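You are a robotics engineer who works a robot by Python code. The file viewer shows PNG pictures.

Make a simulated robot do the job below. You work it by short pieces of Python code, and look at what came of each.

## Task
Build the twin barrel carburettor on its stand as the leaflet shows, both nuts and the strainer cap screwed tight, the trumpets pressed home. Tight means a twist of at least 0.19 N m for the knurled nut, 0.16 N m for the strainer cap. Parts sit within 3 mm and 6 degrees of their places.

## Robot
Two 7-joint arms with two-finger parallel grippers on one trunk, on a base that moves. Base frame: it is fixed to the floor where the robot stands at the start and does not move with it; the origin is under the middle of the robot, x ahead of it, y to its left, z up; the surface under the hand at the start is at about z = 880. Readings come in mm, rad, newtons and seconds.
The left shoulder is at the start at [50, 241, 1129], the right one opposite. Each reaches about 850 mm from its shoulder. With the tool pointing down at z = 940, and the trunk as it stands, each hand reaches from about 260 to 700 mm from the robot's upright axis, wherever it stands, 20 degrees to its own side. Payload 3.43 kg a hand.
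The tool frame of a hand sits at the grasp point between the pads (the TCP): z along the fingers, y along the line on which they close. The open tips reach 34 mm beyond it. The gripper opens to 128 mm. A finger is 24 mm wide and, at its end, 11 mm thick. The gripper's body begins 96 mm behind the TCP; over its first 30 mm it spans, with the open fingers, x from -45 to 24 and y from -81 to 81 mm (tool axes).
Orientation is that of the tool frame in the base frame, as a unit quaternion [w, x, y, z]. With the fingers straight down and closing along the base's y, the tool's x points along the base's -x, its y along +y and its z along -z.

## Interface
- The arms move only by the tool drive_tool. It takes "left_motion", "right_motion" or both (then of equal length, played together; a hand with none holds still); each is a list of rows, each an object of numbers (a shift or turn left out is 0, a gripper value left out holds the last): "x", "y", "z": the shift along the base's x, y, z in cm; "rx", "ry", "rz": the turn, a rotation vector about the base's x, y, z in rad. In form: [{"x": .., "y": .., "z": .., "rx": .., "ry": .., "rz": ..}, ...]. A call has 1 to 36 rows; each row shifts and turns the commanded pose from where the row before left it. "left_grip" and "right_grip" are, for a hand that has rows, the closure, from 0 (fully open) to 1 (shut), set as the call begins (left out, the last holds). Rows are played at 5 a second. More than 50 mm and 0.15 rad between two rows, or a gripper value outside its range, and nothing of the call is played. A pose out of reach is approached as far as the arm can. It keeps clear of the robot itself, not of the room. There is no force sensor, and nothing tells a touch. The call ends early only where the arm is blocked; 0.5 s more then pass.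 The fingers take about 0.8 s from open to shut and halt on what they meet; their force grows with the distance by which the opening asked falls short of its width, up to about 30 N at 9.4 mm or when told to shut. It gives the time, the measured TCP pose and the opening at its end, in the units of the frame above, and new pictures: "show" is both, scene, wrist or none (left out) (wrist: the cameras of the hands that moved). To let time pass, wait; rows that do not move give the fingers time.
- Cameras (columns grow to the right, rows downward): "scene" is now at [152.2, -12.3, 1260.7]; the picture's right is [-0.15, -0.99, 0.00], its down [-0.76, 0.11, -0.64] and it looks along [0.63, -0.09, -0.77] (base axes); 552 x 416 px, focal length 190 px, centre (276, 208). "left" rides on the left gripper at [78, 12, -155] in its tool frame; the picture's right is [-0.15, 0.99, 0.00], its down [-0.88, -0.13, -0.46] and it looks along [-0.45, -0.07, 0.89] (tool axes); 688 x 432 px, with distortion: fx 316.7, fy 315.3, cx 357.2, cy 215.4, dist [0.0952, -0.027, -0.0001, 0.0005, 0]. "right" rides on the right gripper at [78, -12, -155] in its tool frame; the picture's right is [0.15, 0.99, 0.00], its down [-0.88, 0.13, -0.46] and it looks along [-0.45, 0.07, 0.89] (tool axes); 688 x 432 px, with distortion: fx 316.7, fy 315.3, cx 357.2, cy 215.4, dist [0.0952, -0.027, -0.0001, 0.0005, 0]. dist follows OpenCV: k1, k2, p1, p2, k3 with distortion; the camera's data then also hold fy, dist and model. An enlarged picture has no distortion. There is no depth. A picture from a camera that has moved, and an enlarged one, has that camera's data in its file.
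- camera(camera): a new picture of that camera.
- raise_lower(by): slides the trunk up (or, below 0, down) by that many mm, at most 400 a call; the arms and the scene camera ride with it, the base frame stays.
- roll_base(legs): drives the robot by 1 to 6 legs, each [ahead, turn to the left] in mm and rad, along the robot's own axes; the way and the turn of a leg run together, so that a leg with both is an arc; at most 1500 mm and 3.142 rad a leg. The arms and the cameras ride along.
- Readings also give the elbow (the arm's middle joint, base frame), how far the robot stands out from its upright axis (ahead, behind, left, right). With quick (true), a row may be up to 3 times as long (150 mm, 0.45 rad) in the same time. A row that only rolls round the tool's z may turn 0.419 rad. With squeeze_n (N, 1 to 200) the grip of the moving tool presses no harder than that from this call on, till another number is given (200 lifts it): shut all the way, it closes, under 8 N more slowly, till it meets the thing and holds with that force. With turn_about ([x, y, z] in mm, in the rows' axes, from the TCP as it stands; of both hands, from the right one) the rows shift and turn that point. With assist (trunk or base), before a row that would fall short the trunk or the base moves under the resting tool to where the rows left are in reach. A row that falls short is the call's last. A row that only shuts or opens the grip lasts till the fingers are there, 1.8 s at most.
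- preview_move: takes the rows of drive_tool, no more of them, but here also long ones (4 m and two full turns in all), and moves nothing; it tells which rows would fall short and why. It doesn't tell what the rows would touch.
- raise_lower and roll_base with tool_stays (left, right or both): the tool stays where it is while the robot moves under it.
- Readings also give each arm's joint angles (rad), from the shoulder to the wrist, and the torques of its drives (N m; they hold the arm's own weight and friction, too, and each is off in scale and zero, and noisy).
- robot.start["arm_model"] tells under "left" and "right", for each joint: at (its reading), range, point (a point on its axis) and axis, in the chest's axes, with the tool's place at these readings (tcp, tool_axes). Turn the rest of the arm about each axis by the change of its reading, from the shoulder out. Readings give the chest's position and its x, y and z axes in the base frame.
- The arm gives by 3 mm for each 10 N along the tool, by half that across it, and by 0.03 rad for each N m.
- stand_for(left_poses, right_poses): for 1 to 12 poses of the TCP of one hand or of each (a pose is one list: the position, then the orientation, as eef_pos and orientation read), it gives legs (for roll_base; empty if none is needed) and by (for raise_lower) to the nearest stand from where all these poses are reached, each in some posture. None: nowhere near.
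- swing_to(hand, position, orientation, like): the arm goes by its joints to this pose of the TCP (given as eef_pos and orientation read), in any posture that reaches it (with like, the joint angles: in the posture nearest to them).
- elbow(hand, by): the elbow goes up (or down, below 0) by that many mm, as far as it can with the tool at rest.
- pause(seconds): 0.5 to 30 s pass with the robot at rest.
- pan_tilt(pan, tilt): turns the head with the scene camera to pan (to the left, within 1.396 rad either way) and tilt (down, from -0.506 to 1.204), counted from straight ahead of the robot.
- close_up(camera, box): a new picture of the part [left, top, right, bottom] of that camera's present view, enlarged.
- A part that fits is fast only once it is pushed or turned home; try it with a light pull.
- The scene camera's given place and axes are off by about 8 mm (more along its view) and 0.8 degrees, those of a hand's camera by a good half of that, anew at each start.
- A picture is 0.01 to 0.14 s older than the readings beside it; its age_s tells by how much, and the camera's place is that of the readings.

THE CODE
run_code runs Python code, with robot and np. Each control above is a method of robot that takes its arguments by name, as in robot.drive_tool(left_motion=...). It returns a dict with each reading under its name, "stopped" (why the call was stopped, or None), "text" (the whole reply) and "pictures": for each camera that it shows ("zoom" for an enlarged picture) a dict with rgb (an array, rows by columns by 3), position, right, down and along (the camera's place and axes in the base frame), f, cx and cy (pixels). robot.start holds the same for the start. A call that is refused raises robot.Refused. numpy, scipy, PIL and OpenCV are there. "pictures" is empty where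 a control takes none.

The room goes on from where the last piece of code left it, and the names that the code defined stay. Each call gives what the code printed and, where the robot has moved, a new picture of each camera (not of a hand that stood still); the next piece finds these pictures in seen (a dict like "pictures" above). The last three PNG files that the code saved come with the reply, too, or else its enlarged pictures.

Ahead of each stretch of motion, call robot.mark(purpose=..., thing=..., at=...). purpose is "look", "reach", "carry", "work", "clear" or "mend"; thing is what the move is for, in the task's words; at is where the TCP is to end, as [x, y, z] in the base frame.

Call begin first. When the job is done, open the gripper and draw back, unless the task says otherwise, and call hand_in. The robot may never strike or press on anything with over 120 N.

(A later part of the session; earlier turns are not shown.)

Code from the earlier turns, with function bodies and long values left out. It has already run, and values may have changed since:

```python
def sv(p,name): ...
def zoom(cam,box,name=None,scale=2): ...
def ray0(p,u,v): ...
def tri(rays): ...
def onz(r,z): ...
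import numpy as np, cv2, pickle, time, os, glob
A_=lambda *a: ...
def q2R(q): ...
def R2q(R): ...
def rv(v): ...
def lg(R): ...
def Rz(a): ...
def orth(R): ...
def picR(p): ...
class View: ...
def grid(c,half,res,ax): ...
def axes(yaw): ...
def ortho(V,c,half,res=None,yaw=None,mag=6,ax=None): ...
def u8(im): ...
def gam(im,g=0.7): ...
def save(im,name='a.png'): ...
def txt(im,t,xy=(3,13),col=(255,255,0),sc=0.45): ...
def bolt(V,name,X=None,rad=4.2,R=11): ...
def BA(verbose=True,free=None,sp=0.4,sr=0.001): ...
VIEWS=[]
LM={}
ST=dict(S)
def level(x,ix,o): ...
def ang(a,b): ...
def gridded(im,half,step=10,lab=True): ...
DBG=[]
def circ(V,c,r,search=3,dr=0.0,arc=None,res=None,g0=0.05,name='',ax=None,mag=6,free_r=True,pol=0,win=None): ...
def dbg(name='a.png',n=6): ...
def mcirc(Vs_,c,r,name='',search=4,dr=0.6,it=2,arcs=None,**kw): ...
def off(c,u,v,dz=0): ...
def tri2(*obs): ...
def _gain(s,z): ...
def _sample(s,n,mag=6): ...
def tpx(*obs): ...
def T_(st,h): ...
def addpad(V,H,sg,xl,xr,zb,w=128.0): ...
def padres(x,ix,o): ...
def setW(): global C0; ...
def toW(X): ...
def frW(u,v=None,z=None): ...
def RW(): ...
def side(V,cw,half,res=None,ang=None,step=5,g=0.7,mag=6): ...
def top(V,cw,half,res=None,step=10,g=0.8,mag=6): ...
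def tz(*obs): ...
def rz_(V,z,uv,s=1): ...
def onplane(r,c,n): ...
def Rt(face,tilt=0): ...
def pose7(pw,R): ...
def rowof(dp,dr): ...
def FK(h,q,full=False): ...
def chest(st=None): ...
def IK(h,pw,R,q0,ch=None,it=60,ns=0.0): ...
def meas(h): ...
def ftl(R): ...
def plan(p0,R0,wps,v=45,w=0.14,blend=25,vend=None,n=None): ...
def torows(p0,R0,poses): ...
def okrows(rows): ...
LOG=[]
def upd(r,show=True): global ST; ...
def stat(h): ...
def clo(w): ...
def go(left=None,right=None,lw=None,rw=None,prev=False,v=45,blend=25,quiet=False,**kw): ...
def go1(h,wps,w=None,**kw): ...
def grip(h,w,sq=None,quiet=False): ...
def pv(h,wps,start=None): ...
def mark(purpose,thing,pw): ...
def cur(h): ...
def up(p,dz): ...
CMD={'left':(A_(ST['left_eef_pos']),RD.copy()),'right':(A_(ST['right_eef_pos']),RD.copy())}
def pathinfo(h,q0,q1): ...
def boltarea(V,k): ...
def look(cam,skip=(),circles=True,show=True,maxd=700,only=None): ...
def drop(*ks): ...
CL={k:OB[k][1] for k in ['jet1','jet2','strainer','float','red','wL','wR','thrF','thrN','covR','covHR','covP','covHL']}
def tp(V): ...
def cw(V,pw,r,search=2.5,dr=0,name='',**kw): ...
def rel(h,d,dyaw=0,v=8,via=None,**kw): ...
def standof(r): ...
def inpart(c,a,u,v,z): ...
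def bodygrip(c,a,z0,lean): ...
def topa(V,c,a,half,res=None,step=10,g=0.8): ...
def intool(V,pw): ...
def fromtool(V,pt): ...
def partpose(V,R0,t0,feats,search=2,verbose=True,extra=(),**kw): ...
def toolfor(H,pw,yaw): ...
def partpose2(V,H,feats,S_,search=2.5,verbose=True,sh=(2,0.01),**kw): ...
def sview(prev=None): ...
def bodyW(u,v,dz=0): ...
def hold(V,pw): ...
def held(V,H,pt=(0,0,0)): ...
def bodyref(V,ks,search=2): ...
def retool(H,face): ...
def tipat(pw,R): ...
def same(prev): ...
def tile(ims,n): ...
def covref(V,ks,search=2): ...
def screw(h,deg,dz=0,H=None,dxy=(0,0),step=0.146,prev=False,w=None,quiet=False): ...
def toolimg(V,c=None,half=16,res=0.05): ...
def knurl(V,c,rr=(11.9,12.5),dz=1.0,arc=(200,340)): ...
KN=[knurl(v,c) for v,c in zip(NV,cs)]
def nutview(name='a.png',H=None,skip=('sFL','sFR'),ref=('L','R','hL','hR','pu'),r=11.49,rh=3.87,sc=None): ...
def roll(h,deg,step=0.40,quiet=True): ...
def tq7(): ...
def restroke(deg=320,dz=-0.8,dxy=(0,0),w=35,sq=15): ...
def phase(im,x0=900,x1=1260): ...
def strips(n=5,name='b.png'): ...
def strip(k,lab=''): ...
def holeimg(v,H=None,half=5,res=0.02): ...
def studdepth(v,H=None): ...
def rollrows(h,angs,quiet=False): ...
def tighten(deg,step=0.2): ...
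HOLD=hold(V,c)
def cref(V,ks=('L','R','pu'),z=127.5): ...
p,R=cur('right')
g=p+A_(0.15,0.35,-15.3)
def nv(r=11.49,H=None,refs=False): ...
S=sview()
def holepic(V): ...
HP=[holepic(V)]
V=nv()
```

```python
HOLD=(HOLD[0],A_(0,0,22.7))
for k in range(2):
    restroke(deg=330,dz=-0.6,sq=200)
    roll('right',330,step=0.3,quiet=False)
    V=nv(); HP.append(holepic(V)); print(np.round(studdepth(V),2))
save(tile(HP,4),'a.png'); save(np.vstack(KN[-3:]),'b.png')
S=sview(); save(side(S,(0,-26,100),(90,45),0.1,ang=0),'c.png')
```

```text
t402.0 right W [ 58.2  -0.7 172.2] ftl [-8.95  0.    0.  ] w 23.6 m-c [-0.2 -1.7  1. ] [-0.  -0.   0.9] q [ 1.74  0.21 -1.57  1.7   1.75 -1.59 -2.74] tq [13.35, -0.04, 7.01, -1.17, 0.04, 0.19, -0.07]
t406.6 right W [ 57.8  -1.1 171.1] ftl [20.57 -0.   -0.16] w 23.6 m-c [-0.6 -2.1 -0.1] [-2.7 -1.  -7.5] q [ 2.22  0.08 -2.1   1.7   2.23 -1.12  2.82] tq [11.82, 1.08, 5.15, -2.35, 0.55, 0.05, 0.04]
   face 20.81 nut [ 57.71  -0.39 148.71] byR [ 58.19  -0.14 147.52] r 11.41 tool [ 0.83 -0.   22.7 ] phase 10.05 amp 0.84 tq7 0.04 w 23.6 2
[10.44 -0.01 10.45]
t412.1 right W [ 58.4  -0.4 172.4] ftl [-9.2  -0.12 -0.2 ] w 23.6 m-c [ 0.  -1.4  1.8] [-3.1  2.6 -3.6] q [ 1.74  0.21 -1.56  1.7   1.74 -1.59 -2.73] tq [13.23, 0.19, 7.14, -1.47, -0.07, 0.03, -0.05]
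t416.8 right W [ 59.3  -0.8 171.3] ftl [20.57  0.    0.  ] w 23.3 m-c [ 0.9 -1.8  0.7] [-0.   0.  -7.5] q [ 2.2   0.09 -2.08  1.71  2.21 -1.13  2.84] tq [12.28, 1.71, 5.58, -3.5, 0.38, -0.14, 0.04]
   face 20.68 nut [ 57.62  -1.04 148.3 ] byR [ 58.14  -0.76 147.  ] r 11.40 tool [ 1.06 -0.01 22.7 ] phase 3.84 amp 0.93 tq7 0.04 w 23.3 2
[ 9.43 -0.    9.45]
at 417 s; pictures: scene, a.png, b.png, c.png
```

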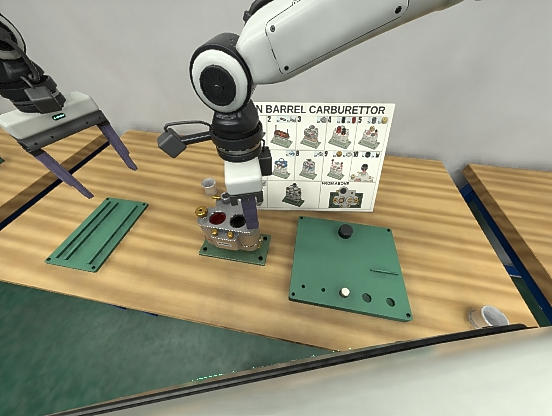

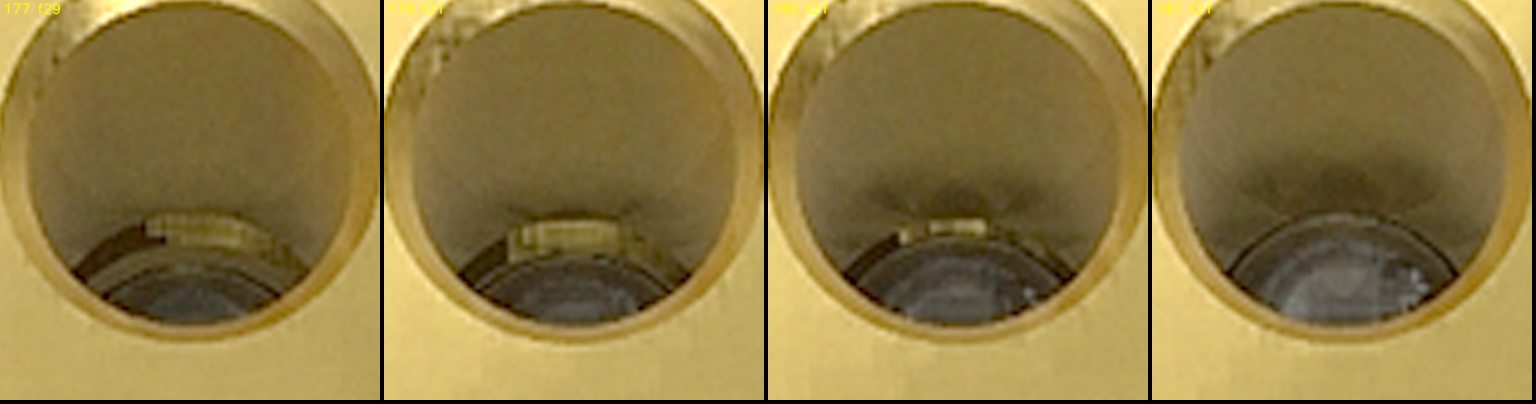

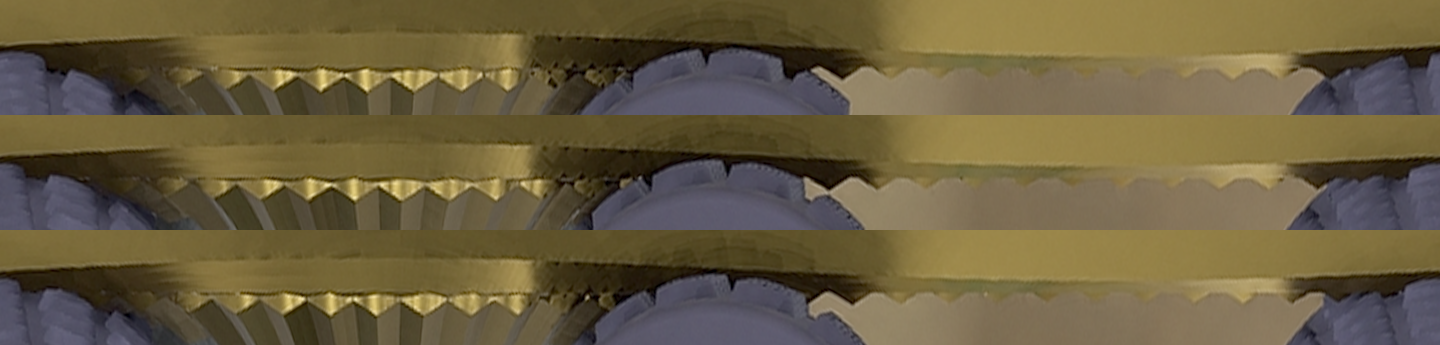

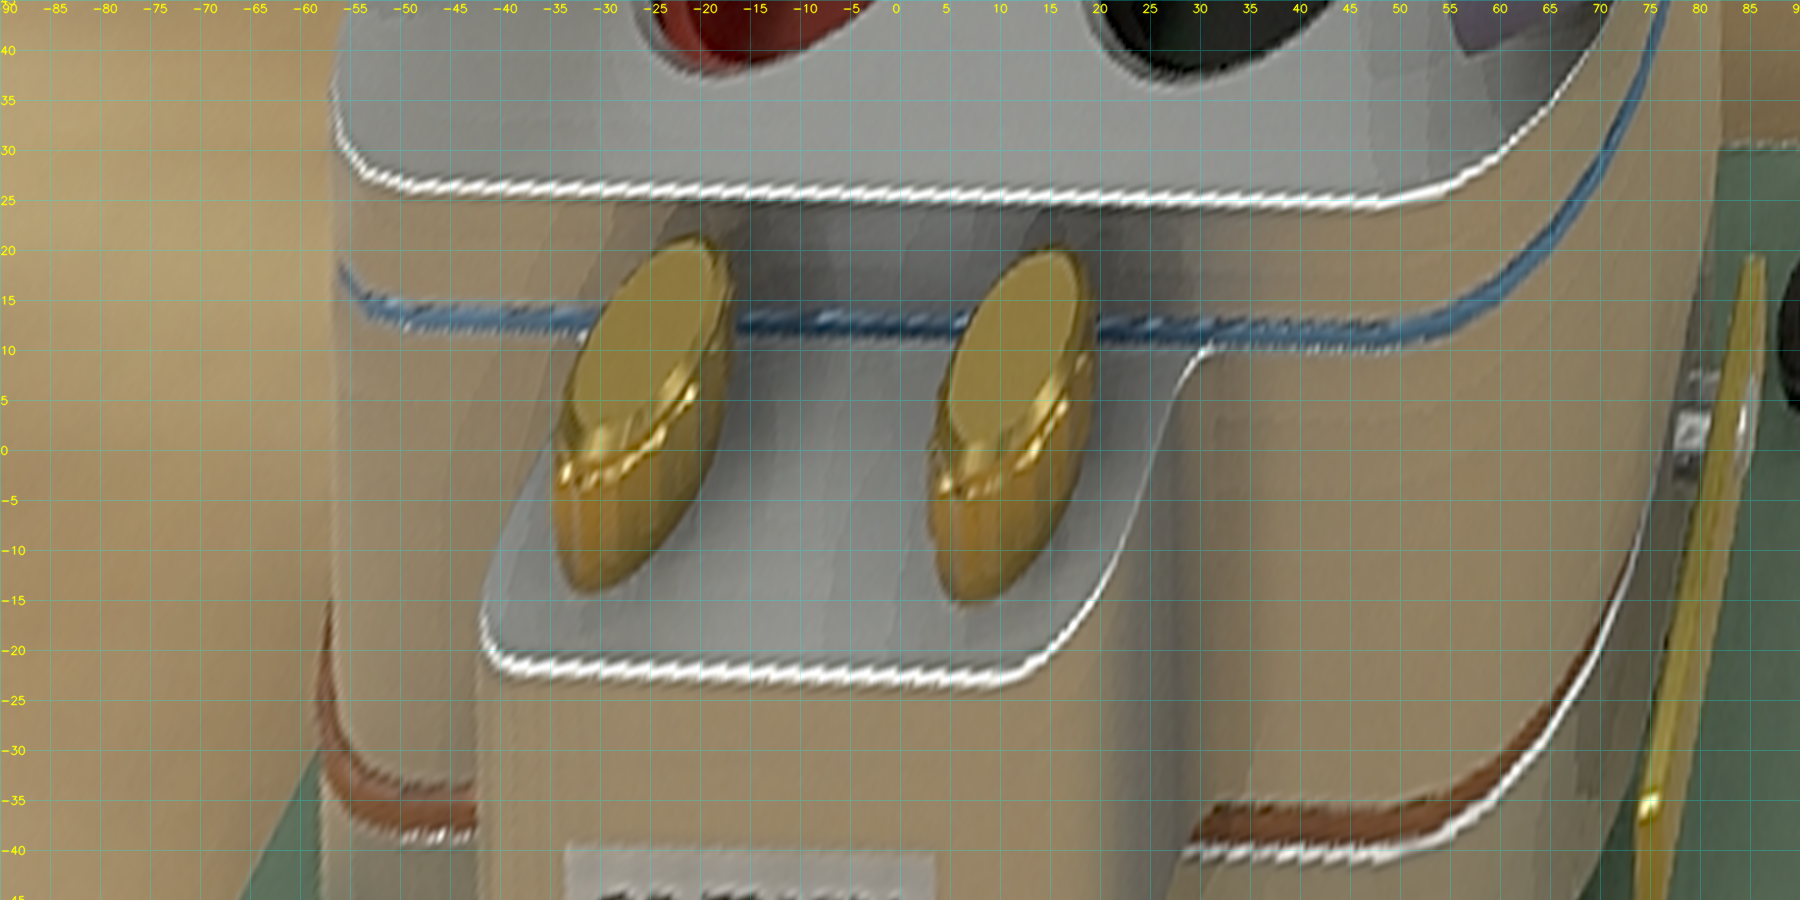

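```python
HOLD=(HOLD[0],A_(0,0,23.6))
restroke(deg=330,dz=-0.6,sq=200)
V=nv()
roll('right',150,step=0.3,quiet=False); V=nv(); print(np.round(studdepth(V),2))
tighten(180)
V=nv(); HP.append(holepic(V)); print(np.round(studdepth(V),2))
save(tile(HP[-4:],4),'a.png'); save(np.vstack(KN[-3:]),'b.png')
```

```text
t422.8 right W [ 58.5  -0.4 171.1] ftl [-9.36 -0.22 -0.14] w 23.5 m-c [ 0.1 -1.4  1.1] [-1.8  4.1 -6.3] q [ 1.73  0.21 -1.56  1.71  1.73 -1.59 -2.73] tq [13.25, 0.14, 7.0, -1.19, -0.1, 0.03, -0.08]
   face -9.13 nut [ 57.96  -0.51 147.27] byR [ 57.87  -0.51 147.46] r 11.50 tool [ 0.16  0.04 23.6 ] phase 8.76 amp 0.81 tq7 -0.08 w 23.5 2
t425.7 right W [ 59.1  -1.  171.3] ftl [201.06  -0.08  -0.08] w 24.0 m-c [ 0.8 -2.   1.3] [ 1.8 -0.8  1. ] q [ 1.87  0.2  -1.72  1.71  1.85 -1.45 -0.14] tq [15.03, 1.02, 8.66, -3.66, -0.59, 0.34, 0.05]
   face 201.20 nut [ 57.8   -1.15 147.17] byR [ 57.86  -1.12 147.31] r 11.50 tool [-1.52  0.03 23.6 ] phase 6.41 amp 0.63 tq7 0.05 w 24.0 2
[ 9.12 -0.01  9.12]
t429.8 right W [ 58.   -0.5 172. ] ftl [21.06 -0.25 -0.56] w 24.2 m-c [-0.4 -1.5  2. ] [-10.8   0.6   1. ] q [ 2.19  0.1  -2.07  1.7   2.2  -1.15  2.83] tq [13.77, 2.33, 5.48, -5.15, -0.41, 0.26, 0.2]
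   face 21.14 nut [ 57.3   -1.55 148.29] byR [ 57.98  -1.2  146.59] r 11.38 tool [ 1.44 -0.12 23.6 ] phase 6.94 amp 0.79 tq7 0.2 w 24.2 2
[9.02 0.01 9.04]
at 430 s; pictures: scene, a.png, b.png
```

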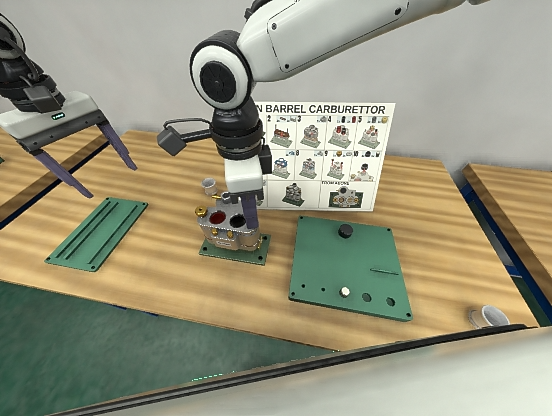

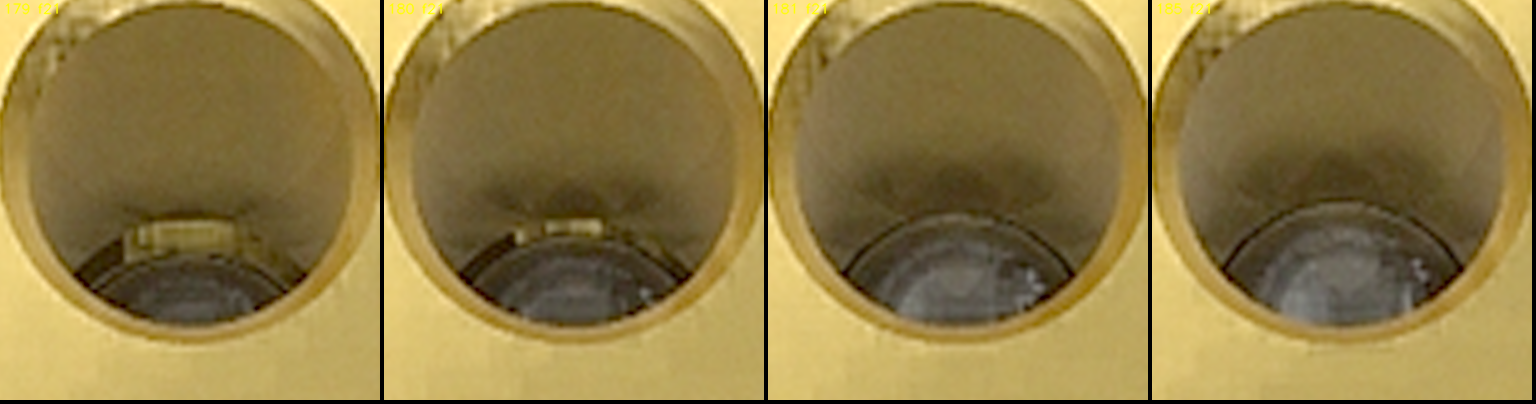

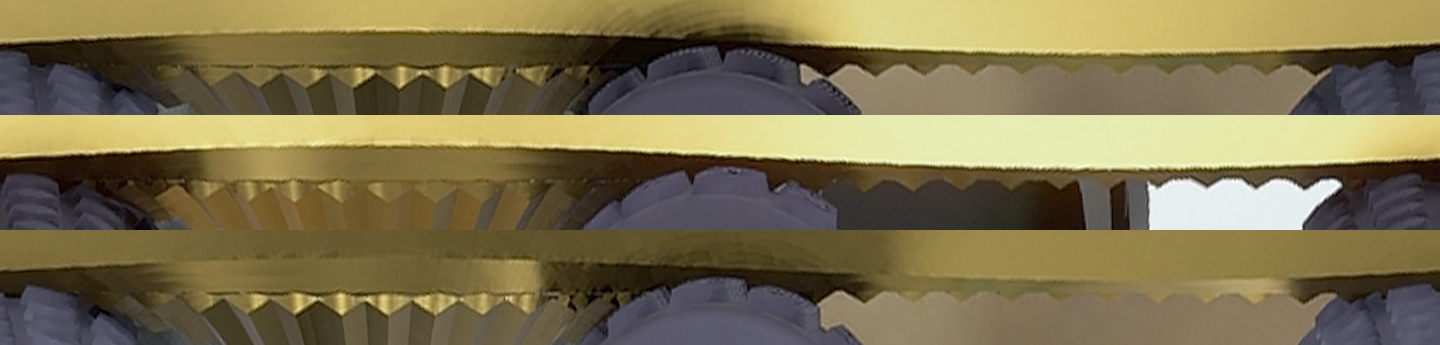

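```python
restroke(deg=220,dz=0,dxy=(0,-0.3),sq=200)
tighten(220)
V=nv(); HP.append(holepic(V)); print(np.round(studdepth(V),2))
save(tile(HP[-4:],4),'a.png')
```

```text
t434.7 right W [ 58.7  -0.8 171.1] ftl [-119.37    0.      0.  ] w 23.7 m-c [ 0.4 -1.5  1.1] [-0.   0.  -6.4] q [ 1.83  0.21 -1.66  1.71  1.81 -1.5  -0.82] tq [13.57, 0.75, 7.21, -1.58, -0.3, 0.28, -0.06]
t439.6 right W [ 59.1  -0.9 171.5] ftl [21.14 -0.17 -0.16] w 23.8 m-c [ 0.7 -1.6  1.5] [-3.6  1.7  2.4] q [ 2.17  0.11 -2.05  1.71  2.17 -1.16  2.85] tq [12.87, 1.79, 5.17, -3.7, 0.03, 0.14, 0.22]
   face 21.29 nut [ 57.85  -1.5  147.54] byR [ 58.22  -1.3  146.61] r 11.43 tool [ 1.38 -0.01 23.6 ] phase 6.46 amp 0.95 tq7 0.22 w 23.8 2
[9.06 0.   9.05]
at 440 s; pictures: scene, a.png
```

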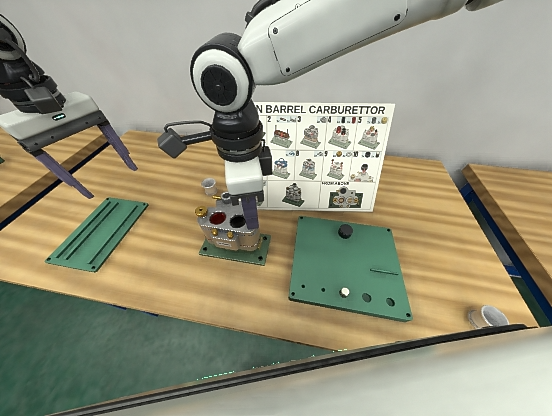

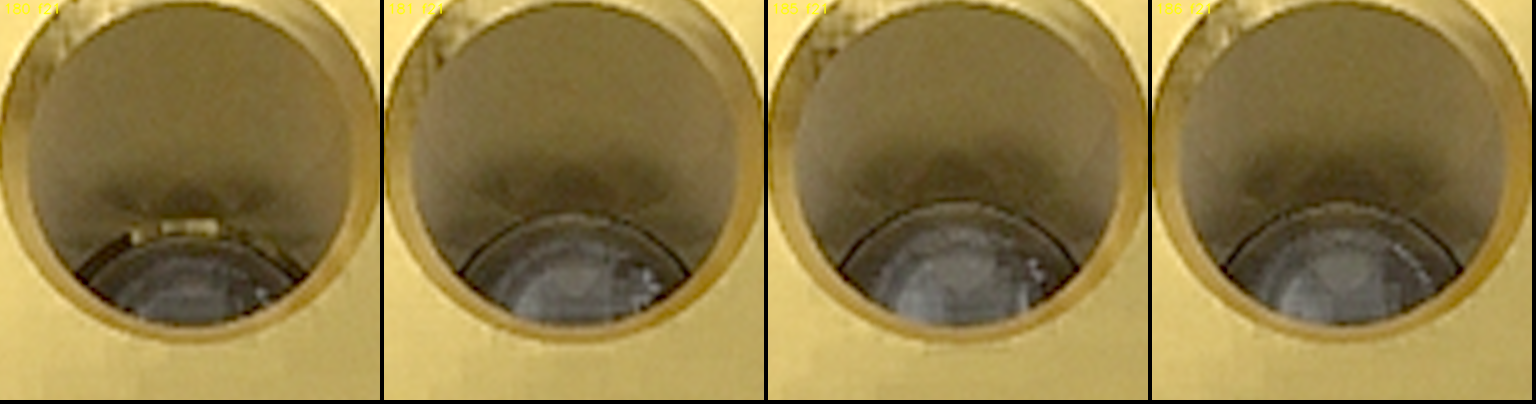

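```python
p,R=cur('right')
mark('clear','second knurled nut',up(p,30))
grip('right',38,quiet=True)
S=look('scene',circles=False,maxd=900); BA(False); setW()
nl=cw(S,(-58,0.5,146.5),3.87,3,name='nutL hole'); DBG.clear()
R2_=Rt(130); gL=A_(nl[0],nl[1]+0.5,169.6)
wps=[(up(p,28),R,14),(up(gL,28),R2_,30),(up(gL,16),R2_,10)]
mark('reach','first knurled nut, to check it tight',gL)
go(right=wps,blend=12)
V=look('right',circles=False,skip=['sFL','sFR']); BA(False); setW(); print(list(V.obs),tp(V)[0])
c,r=mcirc([V,S],frW(nl),3.87,name='nutL',search=3,dr=0.1); cw(V,toW(c),11.49,2,0.3); dbg('a.png')
print(np.round(studdepth(V,hold(V,toW(c))),2))
```

```text
nutL hole scene [-58.32   1.4  146.5 ] r 3.74 f 0.77 rms 0.06
t444.4 right W [-58.9   1.4 186.7] ftl [129.77  -0.02  -0.11] w 37.9 m-c [-0.5 -0.5  1.1] [ 1.  -1.7 -4. ] q [ 1.91 -0.2  -1.77  1.15  1.99 -1.48  0.93] tq [13.93, 1.95, 5.74, -2.94, 0.03, -0.11, -0.04]
['sNL', 'gNL', 'gNR'] [-58.93   0.67 187.42]
nutL [ 496.53  120.41 1026.14] W [-58.24   1.45 146.29] r 3.70 [3.89, 3.48] miss [0.14 0.14] f [0.95, 0.6]
 right [-58.35   1.35 146.29] r 11.51 f 0.93 rms 0.03
[8.9  0.02 8.85]
at 444 s; pictures: scene, right, a.png
```

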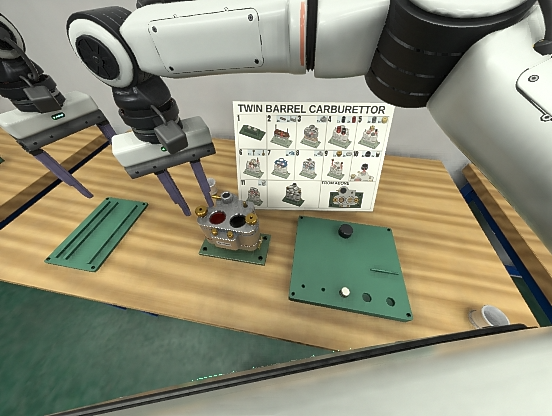

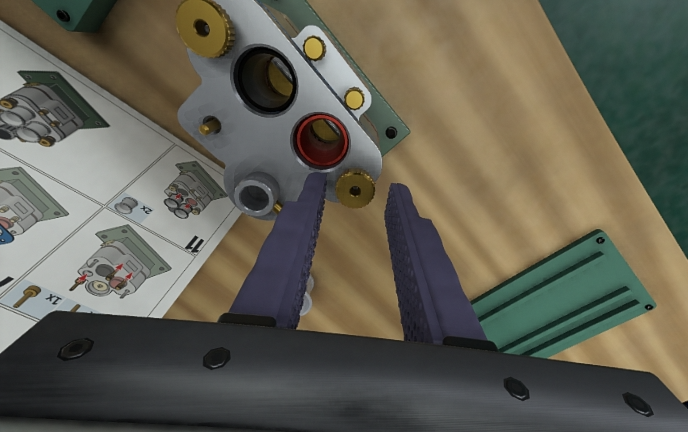

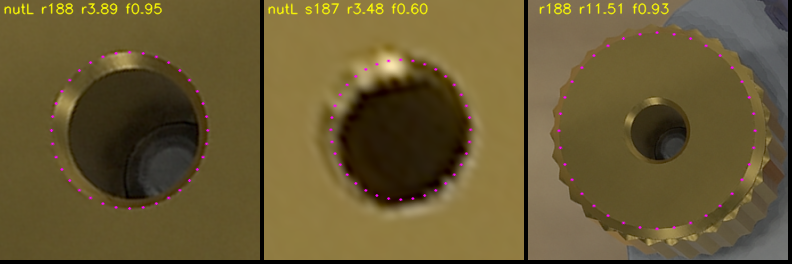

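```python
p,R=cur('right'); g=p+A_(0.5,0.6,-17.0)
go(right=[(g,R,7)],blend=0,quiet=True)
mark('work','check the first knurled nut tight',g)
grip('right',0,sq=200)
V=nv(); print(np.round(studdepth(V),2),(ftl(tp(V)[1])[0]+phase(KN[-1])[0])%11.25)
tighten(103)
V=nv(); HP.append(holepic(V)); print(np.round(studdepth(V),2),(ftl(tp(V)[1])[0]+phase(KN[-1])[0])%11.25)
save(tile(HP[-4:],4),'a.png')
```

```text
t446.2 right W [-57.6   1.4 170.4] ftl [129.66  -0.02  -0.11] w 24.0 m-c [ 0.2 -1.1  1.8] [ 1.  -1.7 -6. ] q [ 1.88 -0.2  -1.79  1.16  1.96 -1.45  0.94] tq [13.55, 2.13, 6.13, -2.47, 0.02, 0.03, -0.1]
   face 129.81 nut [-57.97   0.88 147.33] byR [-58.13   1.04 146.85] r 11.46 tool [ 0.57  0.02 23.6 ] phase 1.43 amp 0.90 tq7 -0.1 w 24.0 3
[8.87 0.02 8.85] 7.495701905448641
t449.1 right W [-57.9   0.9 170. ] ftl [27.23  0.    0.  ] w 23.7 m-c [-0.1 -1.6  1.4] [ 0. -0.  4.] q [ 2.01 -0.24 -1.97  1.17  2.18 -1.32  2.66] tq [14.03, 2.52, 4.75, -3.5, 0.12, 0.0, 0.11]
   face 27.34 nut [-58.11   1.27 146.45] byR [-58.1    1.28 146.41] r 11.49 tool [-0.62  0.05 23.6 ] phase 7.99 amp 0.92 tq7 0.11 w 23.7 2
[8.75 0.02 8.77] 1.5782900333011796
at 449 s; pictures: scene, right, a.png
```

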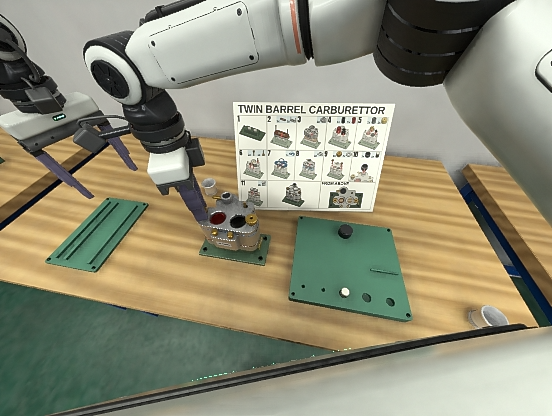

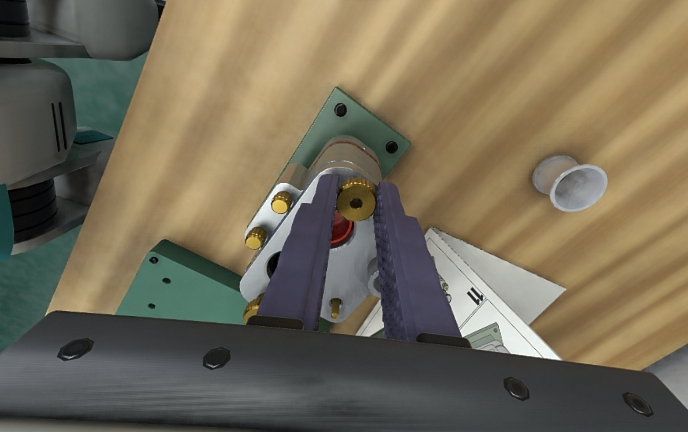

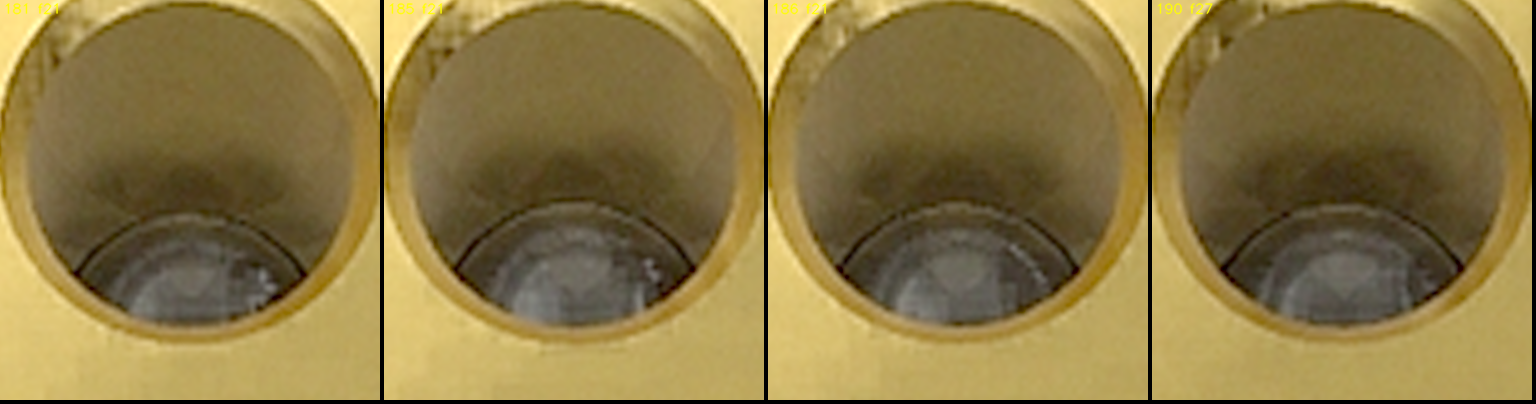

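```python
for k in range(6):
    r=upd(robot.pause(seconds=0.5)); p,R=meas('right'); print(ST['t'],tq7(),ST['right_joint angles'][-1],(RW().T@lg(R@CMD['right'][1].T)*1e3).round(1),ST['right_grip_width'])
fr=[l[0]['right_joint torques'][-1] for l in LOG if 'right_joint torques' in l[0] and l[0]['t']<245]
print(np.mean(fr),np.std(fr),len(fr))
```

```text
449.6 0.1 2.66 [-0.8 -1.9  1.2] 23.1
450.1 0.11 2.662 [-0.8 -1.9  1.2] 23.1
450.6 -0.07 2.662 [-0.8 -1.9  1.2] 23.1
451.1 0.13 2.662 [-0.8 -1.9 -0.4] 23.1
451.6 0.01 2.662 [-0.8 -1.9 -0.4] 23.1
452.1 -0.12 2.663 [-0.8 -1.9 -0.4] 23.1
-0.04865079365079366 0.03319861286553273 126
at 452 s; pictures: scene
```

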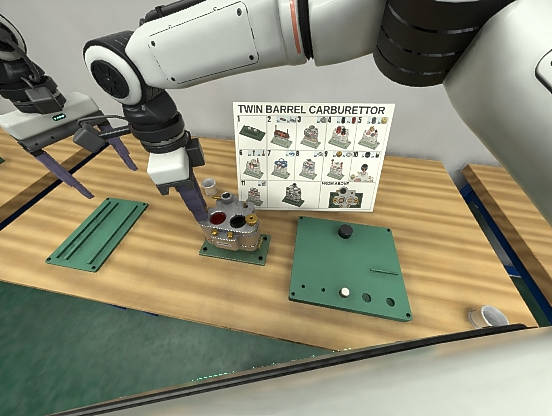

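```python
p,R=cur('right')
mark('clear','first knurled nut',up(p,32))
grip('right',36,sq=12,quiet=True)
print(toW(LM['strainer']), CL.keys())
sW=toW(LM['strainer'])
for lean in (0,-4,-6,-8,-10):
    Rs_=Rt(90,lean); gs=tipat(A_(sW[0],sW[1],32),Rs_); print(lean,gs.round(1),(RW().T@Rs_[:,2]).round(2))
    pv('right',[(up(p,35),R),((150,-30,200),Rt(70,lean/2)),(up(gs,40),Rs_),(gs,Rs_)])
```

```text
[280.1  -85.08  41.15] dict_keys(['strainer'])
0 [280.1 -85.1  66. ] [ 0.  0. -1.]
pv right right hand would fall short: row 3, 4 (row 3: joint 4 at its end (1 is at the shoulder); short by 28.0 mm and 0.052 rad; the last pose is in reach with the trunk moved by -200.0 mm; with assist the robot looks for a place from which the rows are in reach)
-4 [280.1 -82.7  65.9] [-0.   -0.07 -1.  ]
pv right right hand would fall short: row 3 (row 3: joint 4 at its end (1 is at the shoulder); short by 9.0 mm and 0.017 rad; the last pose is in reach with the trunk moved by -100.0 mm; with assist the robot looks for a place from which the rows are in reach)
-6 [280.1 -81.5  65.8] [-0.   -0.1  -0.99]
pv right every row is in reach
-8 [280.1 -80.3  65.7] [-0.   -0.14 -0.99]
pv right every row is in reach
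-10 [280.1 -79.2  65.5] [-0.   -0.17 -0.98]
pv right every row is in reach
at 453 s; pictures: scene, right
```

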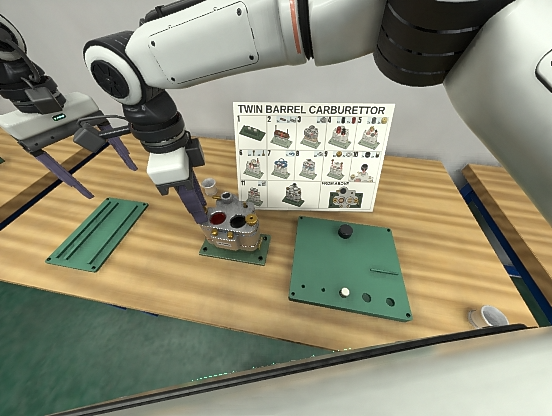

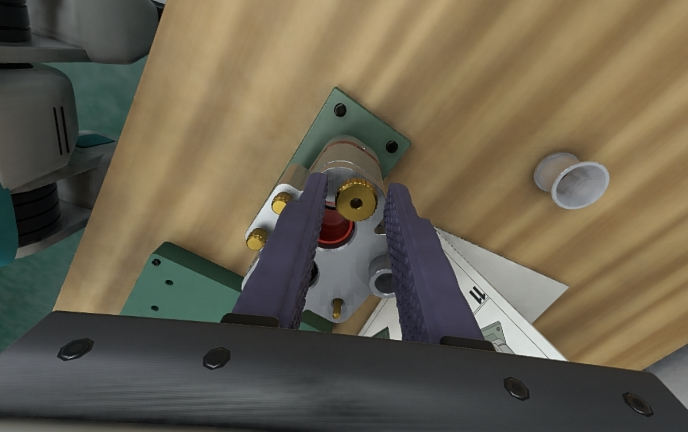

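```python
p,R=cur('right'); Rs_=Rt(90,-8); gs=tipat(A_(sW[0],sW[1],32),Rs_)
wps=[(up(p,36),R,16),((115,-22,204),Rt(65,-4),42),(gs+A_(-12,8,60),Rs_,42),(up(gs,24),Rs_,18)]
go(right=wps,prev=True)
mark('reach','strainer',gs)
go(right=wps,blend=25)
V=look('right',circles=True,skip=['sFL','sFR']); BA(2); setW(); print(list(V.obs),tp(V)[0],ftl(tp(V)[1]))
c=cw(V,sW,8.31,2.5,0.3,name='str'); dbg('a.png')
S=look('scene',circles=False,maxd=900); BA(False); setW()
save(tile([side(V,(sW[0],sW[1],30),(22,22),0.055),top(S,(0,15,126),85,0.2125)],2),'b.png')
```

```text
preview 15 every row is in reach
t456.3 right W [281.9 -81.8  92.6] ftl [89.52 -8.13 -0.1 ] w 36.3 m-c [ 1.8 -1.5  3. ] [-2.3 -1.7 -8.5] q [ 1.99  0.87 -2.11  2.48  1.72 -1.19  1.82] tq [8.73, -1.54, 4.66, -0.16, 0.06, 0.03, -0.07]
scene [-7.35  5.22  0.79 -7.99  3.27  4.41] sd [0.19 0.31 0.34 0.38 0.33 0.31]
left [-1.74 -0.32  1.61 12.91  1.    1.3 ] sd [0.16 0.17 0.38 0.68 0.67 0.43]
right [ 0.76  2.09  6.93  0.23 -4.67  4.95] sd [0.09 0.07 0.38 0.26 0.23 0.28]
190 right n 2 rms 0.08 dp [0.31 0.62 0.11 0.11 0.09 1.1 ] []
191 right n 4 rms 0.03 dp [ 0.2   1.61 -0.45  0.6  -0.25 -0.  ] []
['tNL', 'tNR', 'sNR', 'strainer'] [280.32 -82.19  92.22] [89.74 -8.32 -0.01]
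str right [280.15 -85.09  41.15] r 8.30 f 0.98 rms 0.02
at 456 s; pictures: scene, right, a.png, b.png
```

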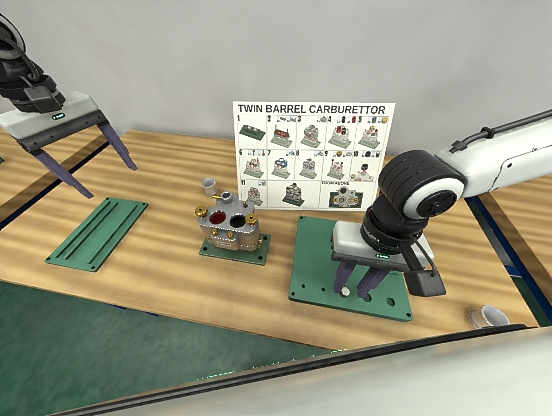

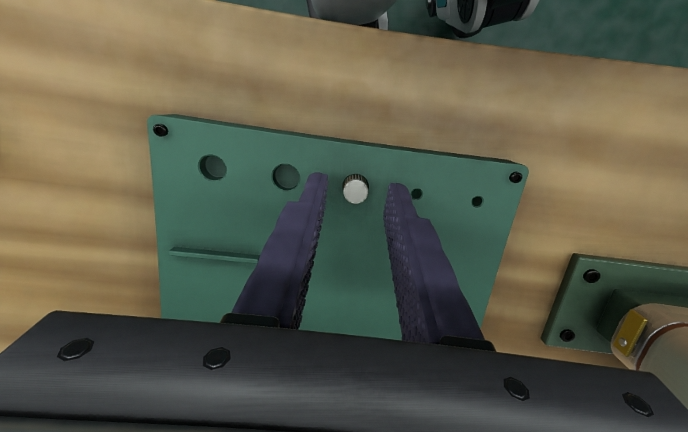

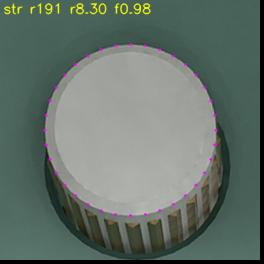

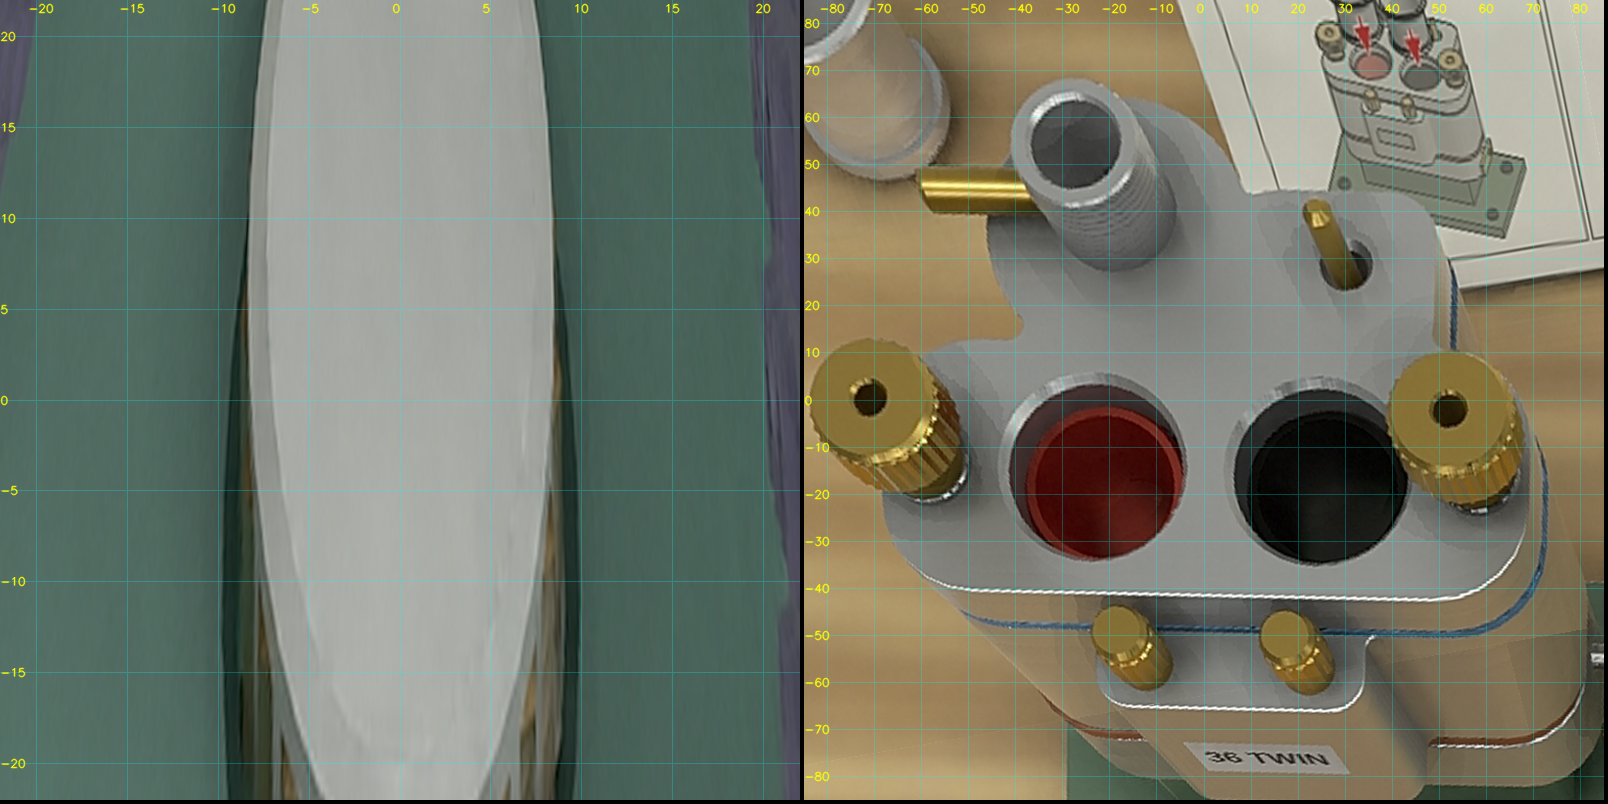

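```python
SA=S; VL=VIEWS[188]
cb,rb=mcirc([VL,SA],frW((-19,55,144)),9.5,name='boss',search=3,dr=0.6); 
p,R=cur('right'); g=p+A_(-0.1,0.9,-25.5)
go(right=[(g,R,8)],blend=0)
V=look('right',circles=True,skip=['sFL','sFR']); BA(False); setW(); print(list(V.obs),tp(V)[0],ftl(tp(V)[1]),'tip',fromtool(V,(0,0,34)), 'str in tool',intool(V,sW))
dbg('a.png')
```

```text
boss [ 534.39   65.74 1022.73] W [-18.7   54.9  142.89] r 8.95 [8.97, 8.93] miss [0.04 0.04] f [0.55, 0.9]
t457.6 right W [279.4 -81.3  66. ] ftl [89.4  -8.24 -0.13] w 36.3 m-c [-0.6 -1.9  1.8] [ -4.2  -2.2 -10.4] q [ 1.92  0.84 -2.15  2.46  1.62 -1.15  1.85] tq [8.67, -2.3, 4.91, 0.07, -0.02, 0.02, -0.03]
['tNL', 'tNR', 'sNR', 'strainer'] [279.57 -81.18  65.53] [89.65 -8.29 -0.12] tip [279.62 -86.08  31.88] str in tool [ 0.35 -0.5  24.69]
at 458 s; pictures: scene, right, a.png
```

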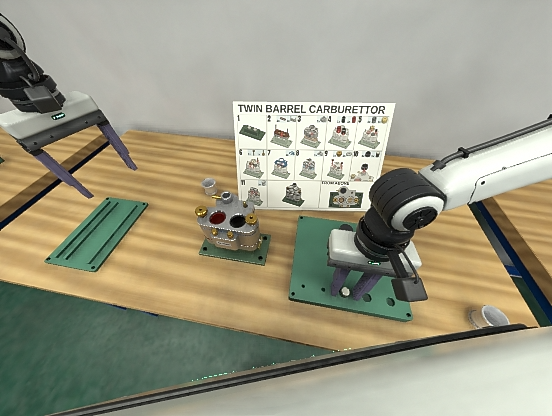

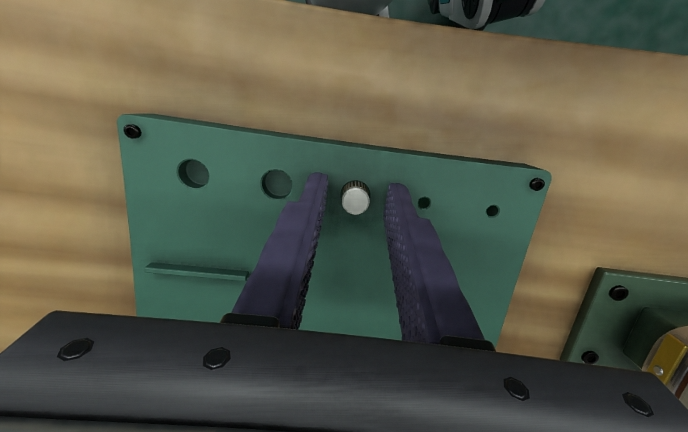

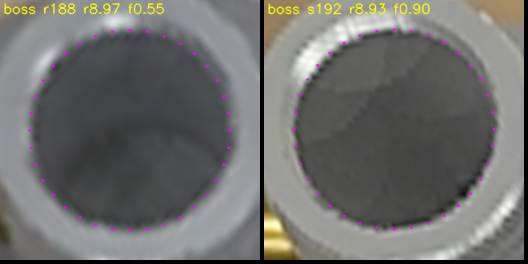

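```python
drop('strainer')
grip('right',0,sq=12)
V=look('right',circles=False,skip=['sFL','sFR']); BA(False); setW()
c=cw(V,sW,8.31,2.5,0.3,name='str'); HOLD=hold(V,c); print(HOLD[1],list(V.obs)); VG=V
S=look('scene',circles=False,maxd=900); BA(False); setW(); cw(S,sW,8.31,2.5,0.2,name='str',arc=(200,340))
dbg('a.png'); save(side(S,(sW[0],sW[1],30),(30,30),0.075),'b.png')
```

```text
t459.2 right W [279.6 -80.3  65.2] ftl [89.63 -8.24 -0.11] w 15.6 m-c [-0.4 -0.9  1. ] [-4.3 -1.9 -6.5] q [ 1.92  0.84 -2.15  2.46  1.62 -1.16  1.84] tq [9.06, -1.49, 4.75, -0.04, 0.02, 0.03, -0.06]
str right [279.53 -85.04  41.15] r 8.29 f 0.84 rms 0.03
[ 0.27  0.04 25.44] ['tNL', 'tNR', 'sNR']
str scene [279.49 -84.82  41.15] r 8.59 f 0.71 rms 0.08
at 459 s; pictures: scene, right, a.png, b.png
```

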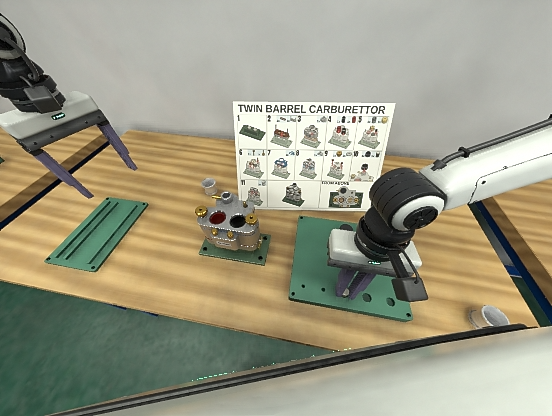

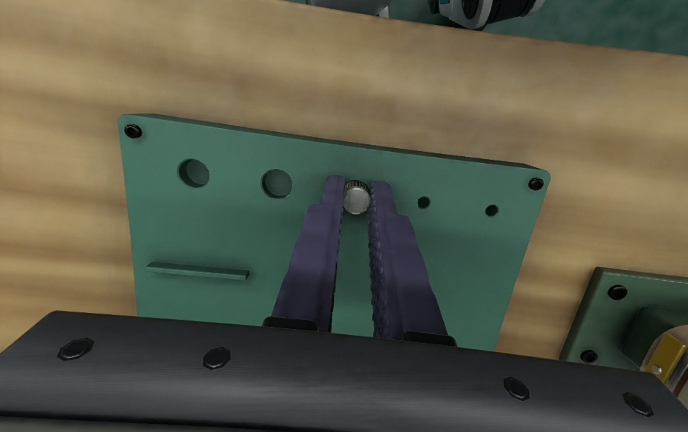

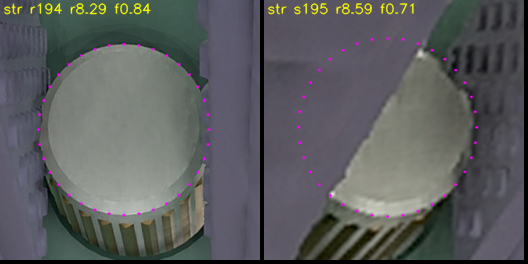

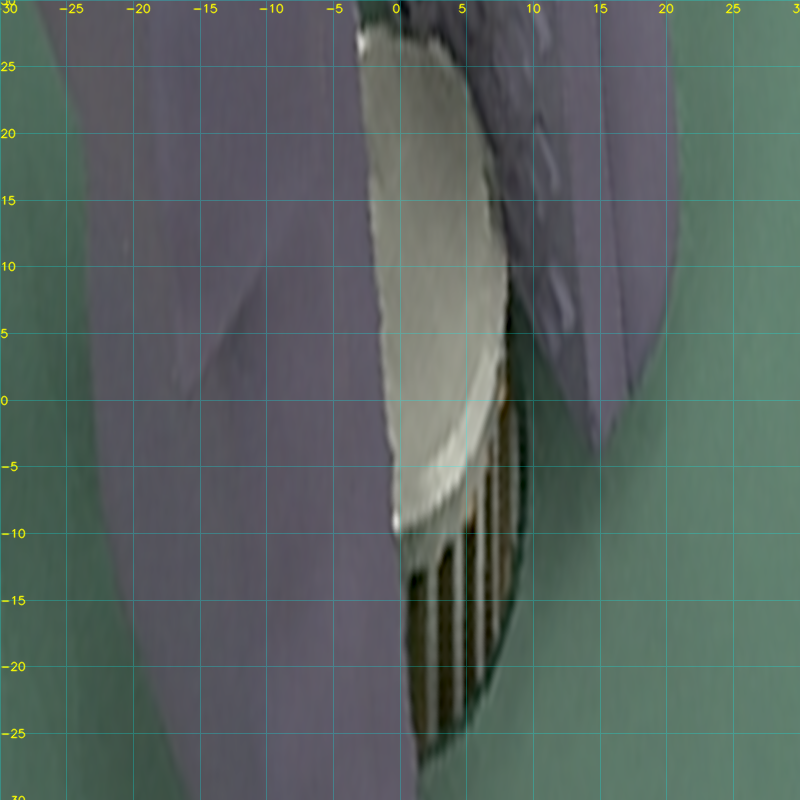

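```python
p,R=cur('right'); BOSS=toW(cb)
g2,R2_=toolfor(HOLD,A_(BOSS[0],BOSS[1],192),0); print(g2,ftl(R2_))
wps=[(up(p,30),R,10),(p+A_(-25,22,75),R,30),((110,20,228),R2_,42),(up(g2,10),R2_,35),(g2,R2_,10)]
go(right=wps,prev=True)
mark('carry','strainer',up(g2,-40))
go(right=wps,blend=25)
V=look('right',circles=False,skip=['sFL','sFR']); S=look('scene',circles=False,maxd=900); BA(2); setW(); print(list(V.obs),tp(V)[0],ftl(tp(V)[1]))
pt=held(V,HOLD); c=cw(V,pt,8.31,2.5,0.3,name='str'); print(intool(V,c)); dbg('a.png')
save(tile([side(S,(pt[0],pt[1],168),(30,40),0.08),top(V,BOSS,24,0.048,step=5)],2),'b.png')
```

```text
[-18.66  58.87 217.13] [89.69 -8.39 -0.05]
preview 16 every row is in reach
t462.8 right W [-19.2  56.4 218.6] ftl [89.65 -8.66 -0.41] w 15.5 m-c [-0.5 -2.4  1.5] [-4.6 -6.3 -0.7] q [ 1.92 -0.09 -1.8   0.99  2.15 -1.59  1.37] tq [15.49, 1.88, 5.65, -2.46, 0.06, 0.0, 0.0]
scene [-7.34  5.21  0.8  -8.01  3.25  4.37] sd [0.18 0.3  0.34 0.36 0.32 0.3 ]
left [-1.75 -0.34  1.61 12.97  1.08  1.27] sd [0.16 0.17 0.38 0.67 0.66 0.43]
right [ 0.77  2.08  6.92  0.19 -4.62  4.93] sd [0.08 0.07 0.38 0.25 0.22 0.28]
196 right n 2 rms 0.02 dp [ 0.61 -0.41  0.27 -0.12 -0.43 -0.78] []
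197 scene n 11 rms 0.03 dp [-0.    0.01  0.03  0.03 -0.02 -0.04] []
['tFL', 'gFR'] [-18.99  57.15 218.84] [89.75 -8.5  -0.36]
str right [-18.89  53.16 193.72] r 8.28 f 0.86 rms 0.03
[ 0.23  0.04 25.43]
at 463 s; pictures: scene, right, a.png
```

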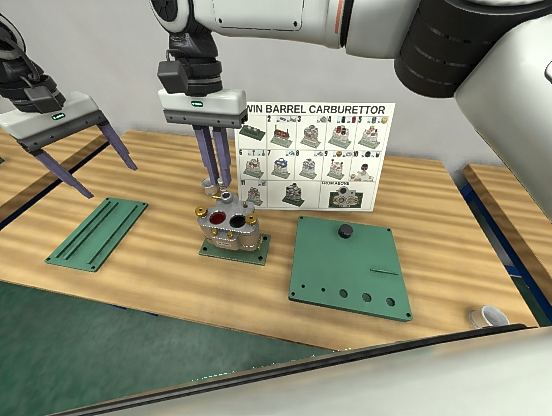

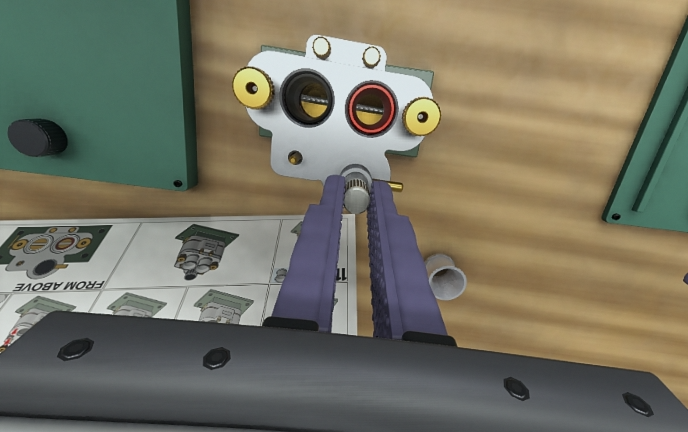

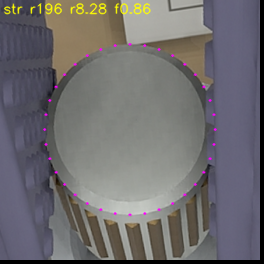

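```python
a=side(S,(pt[0],pt[1],168),(30,40),0.08); b=top(V,BOSS,24,0.048,step=5); print(a.shape,b.shape)
save(a,'a.png'); save(b,'b.png')
```

```text
(1000, 750, 3) (1000, 1000, 3)
at 463 s; pictures: a.png, b.png
```

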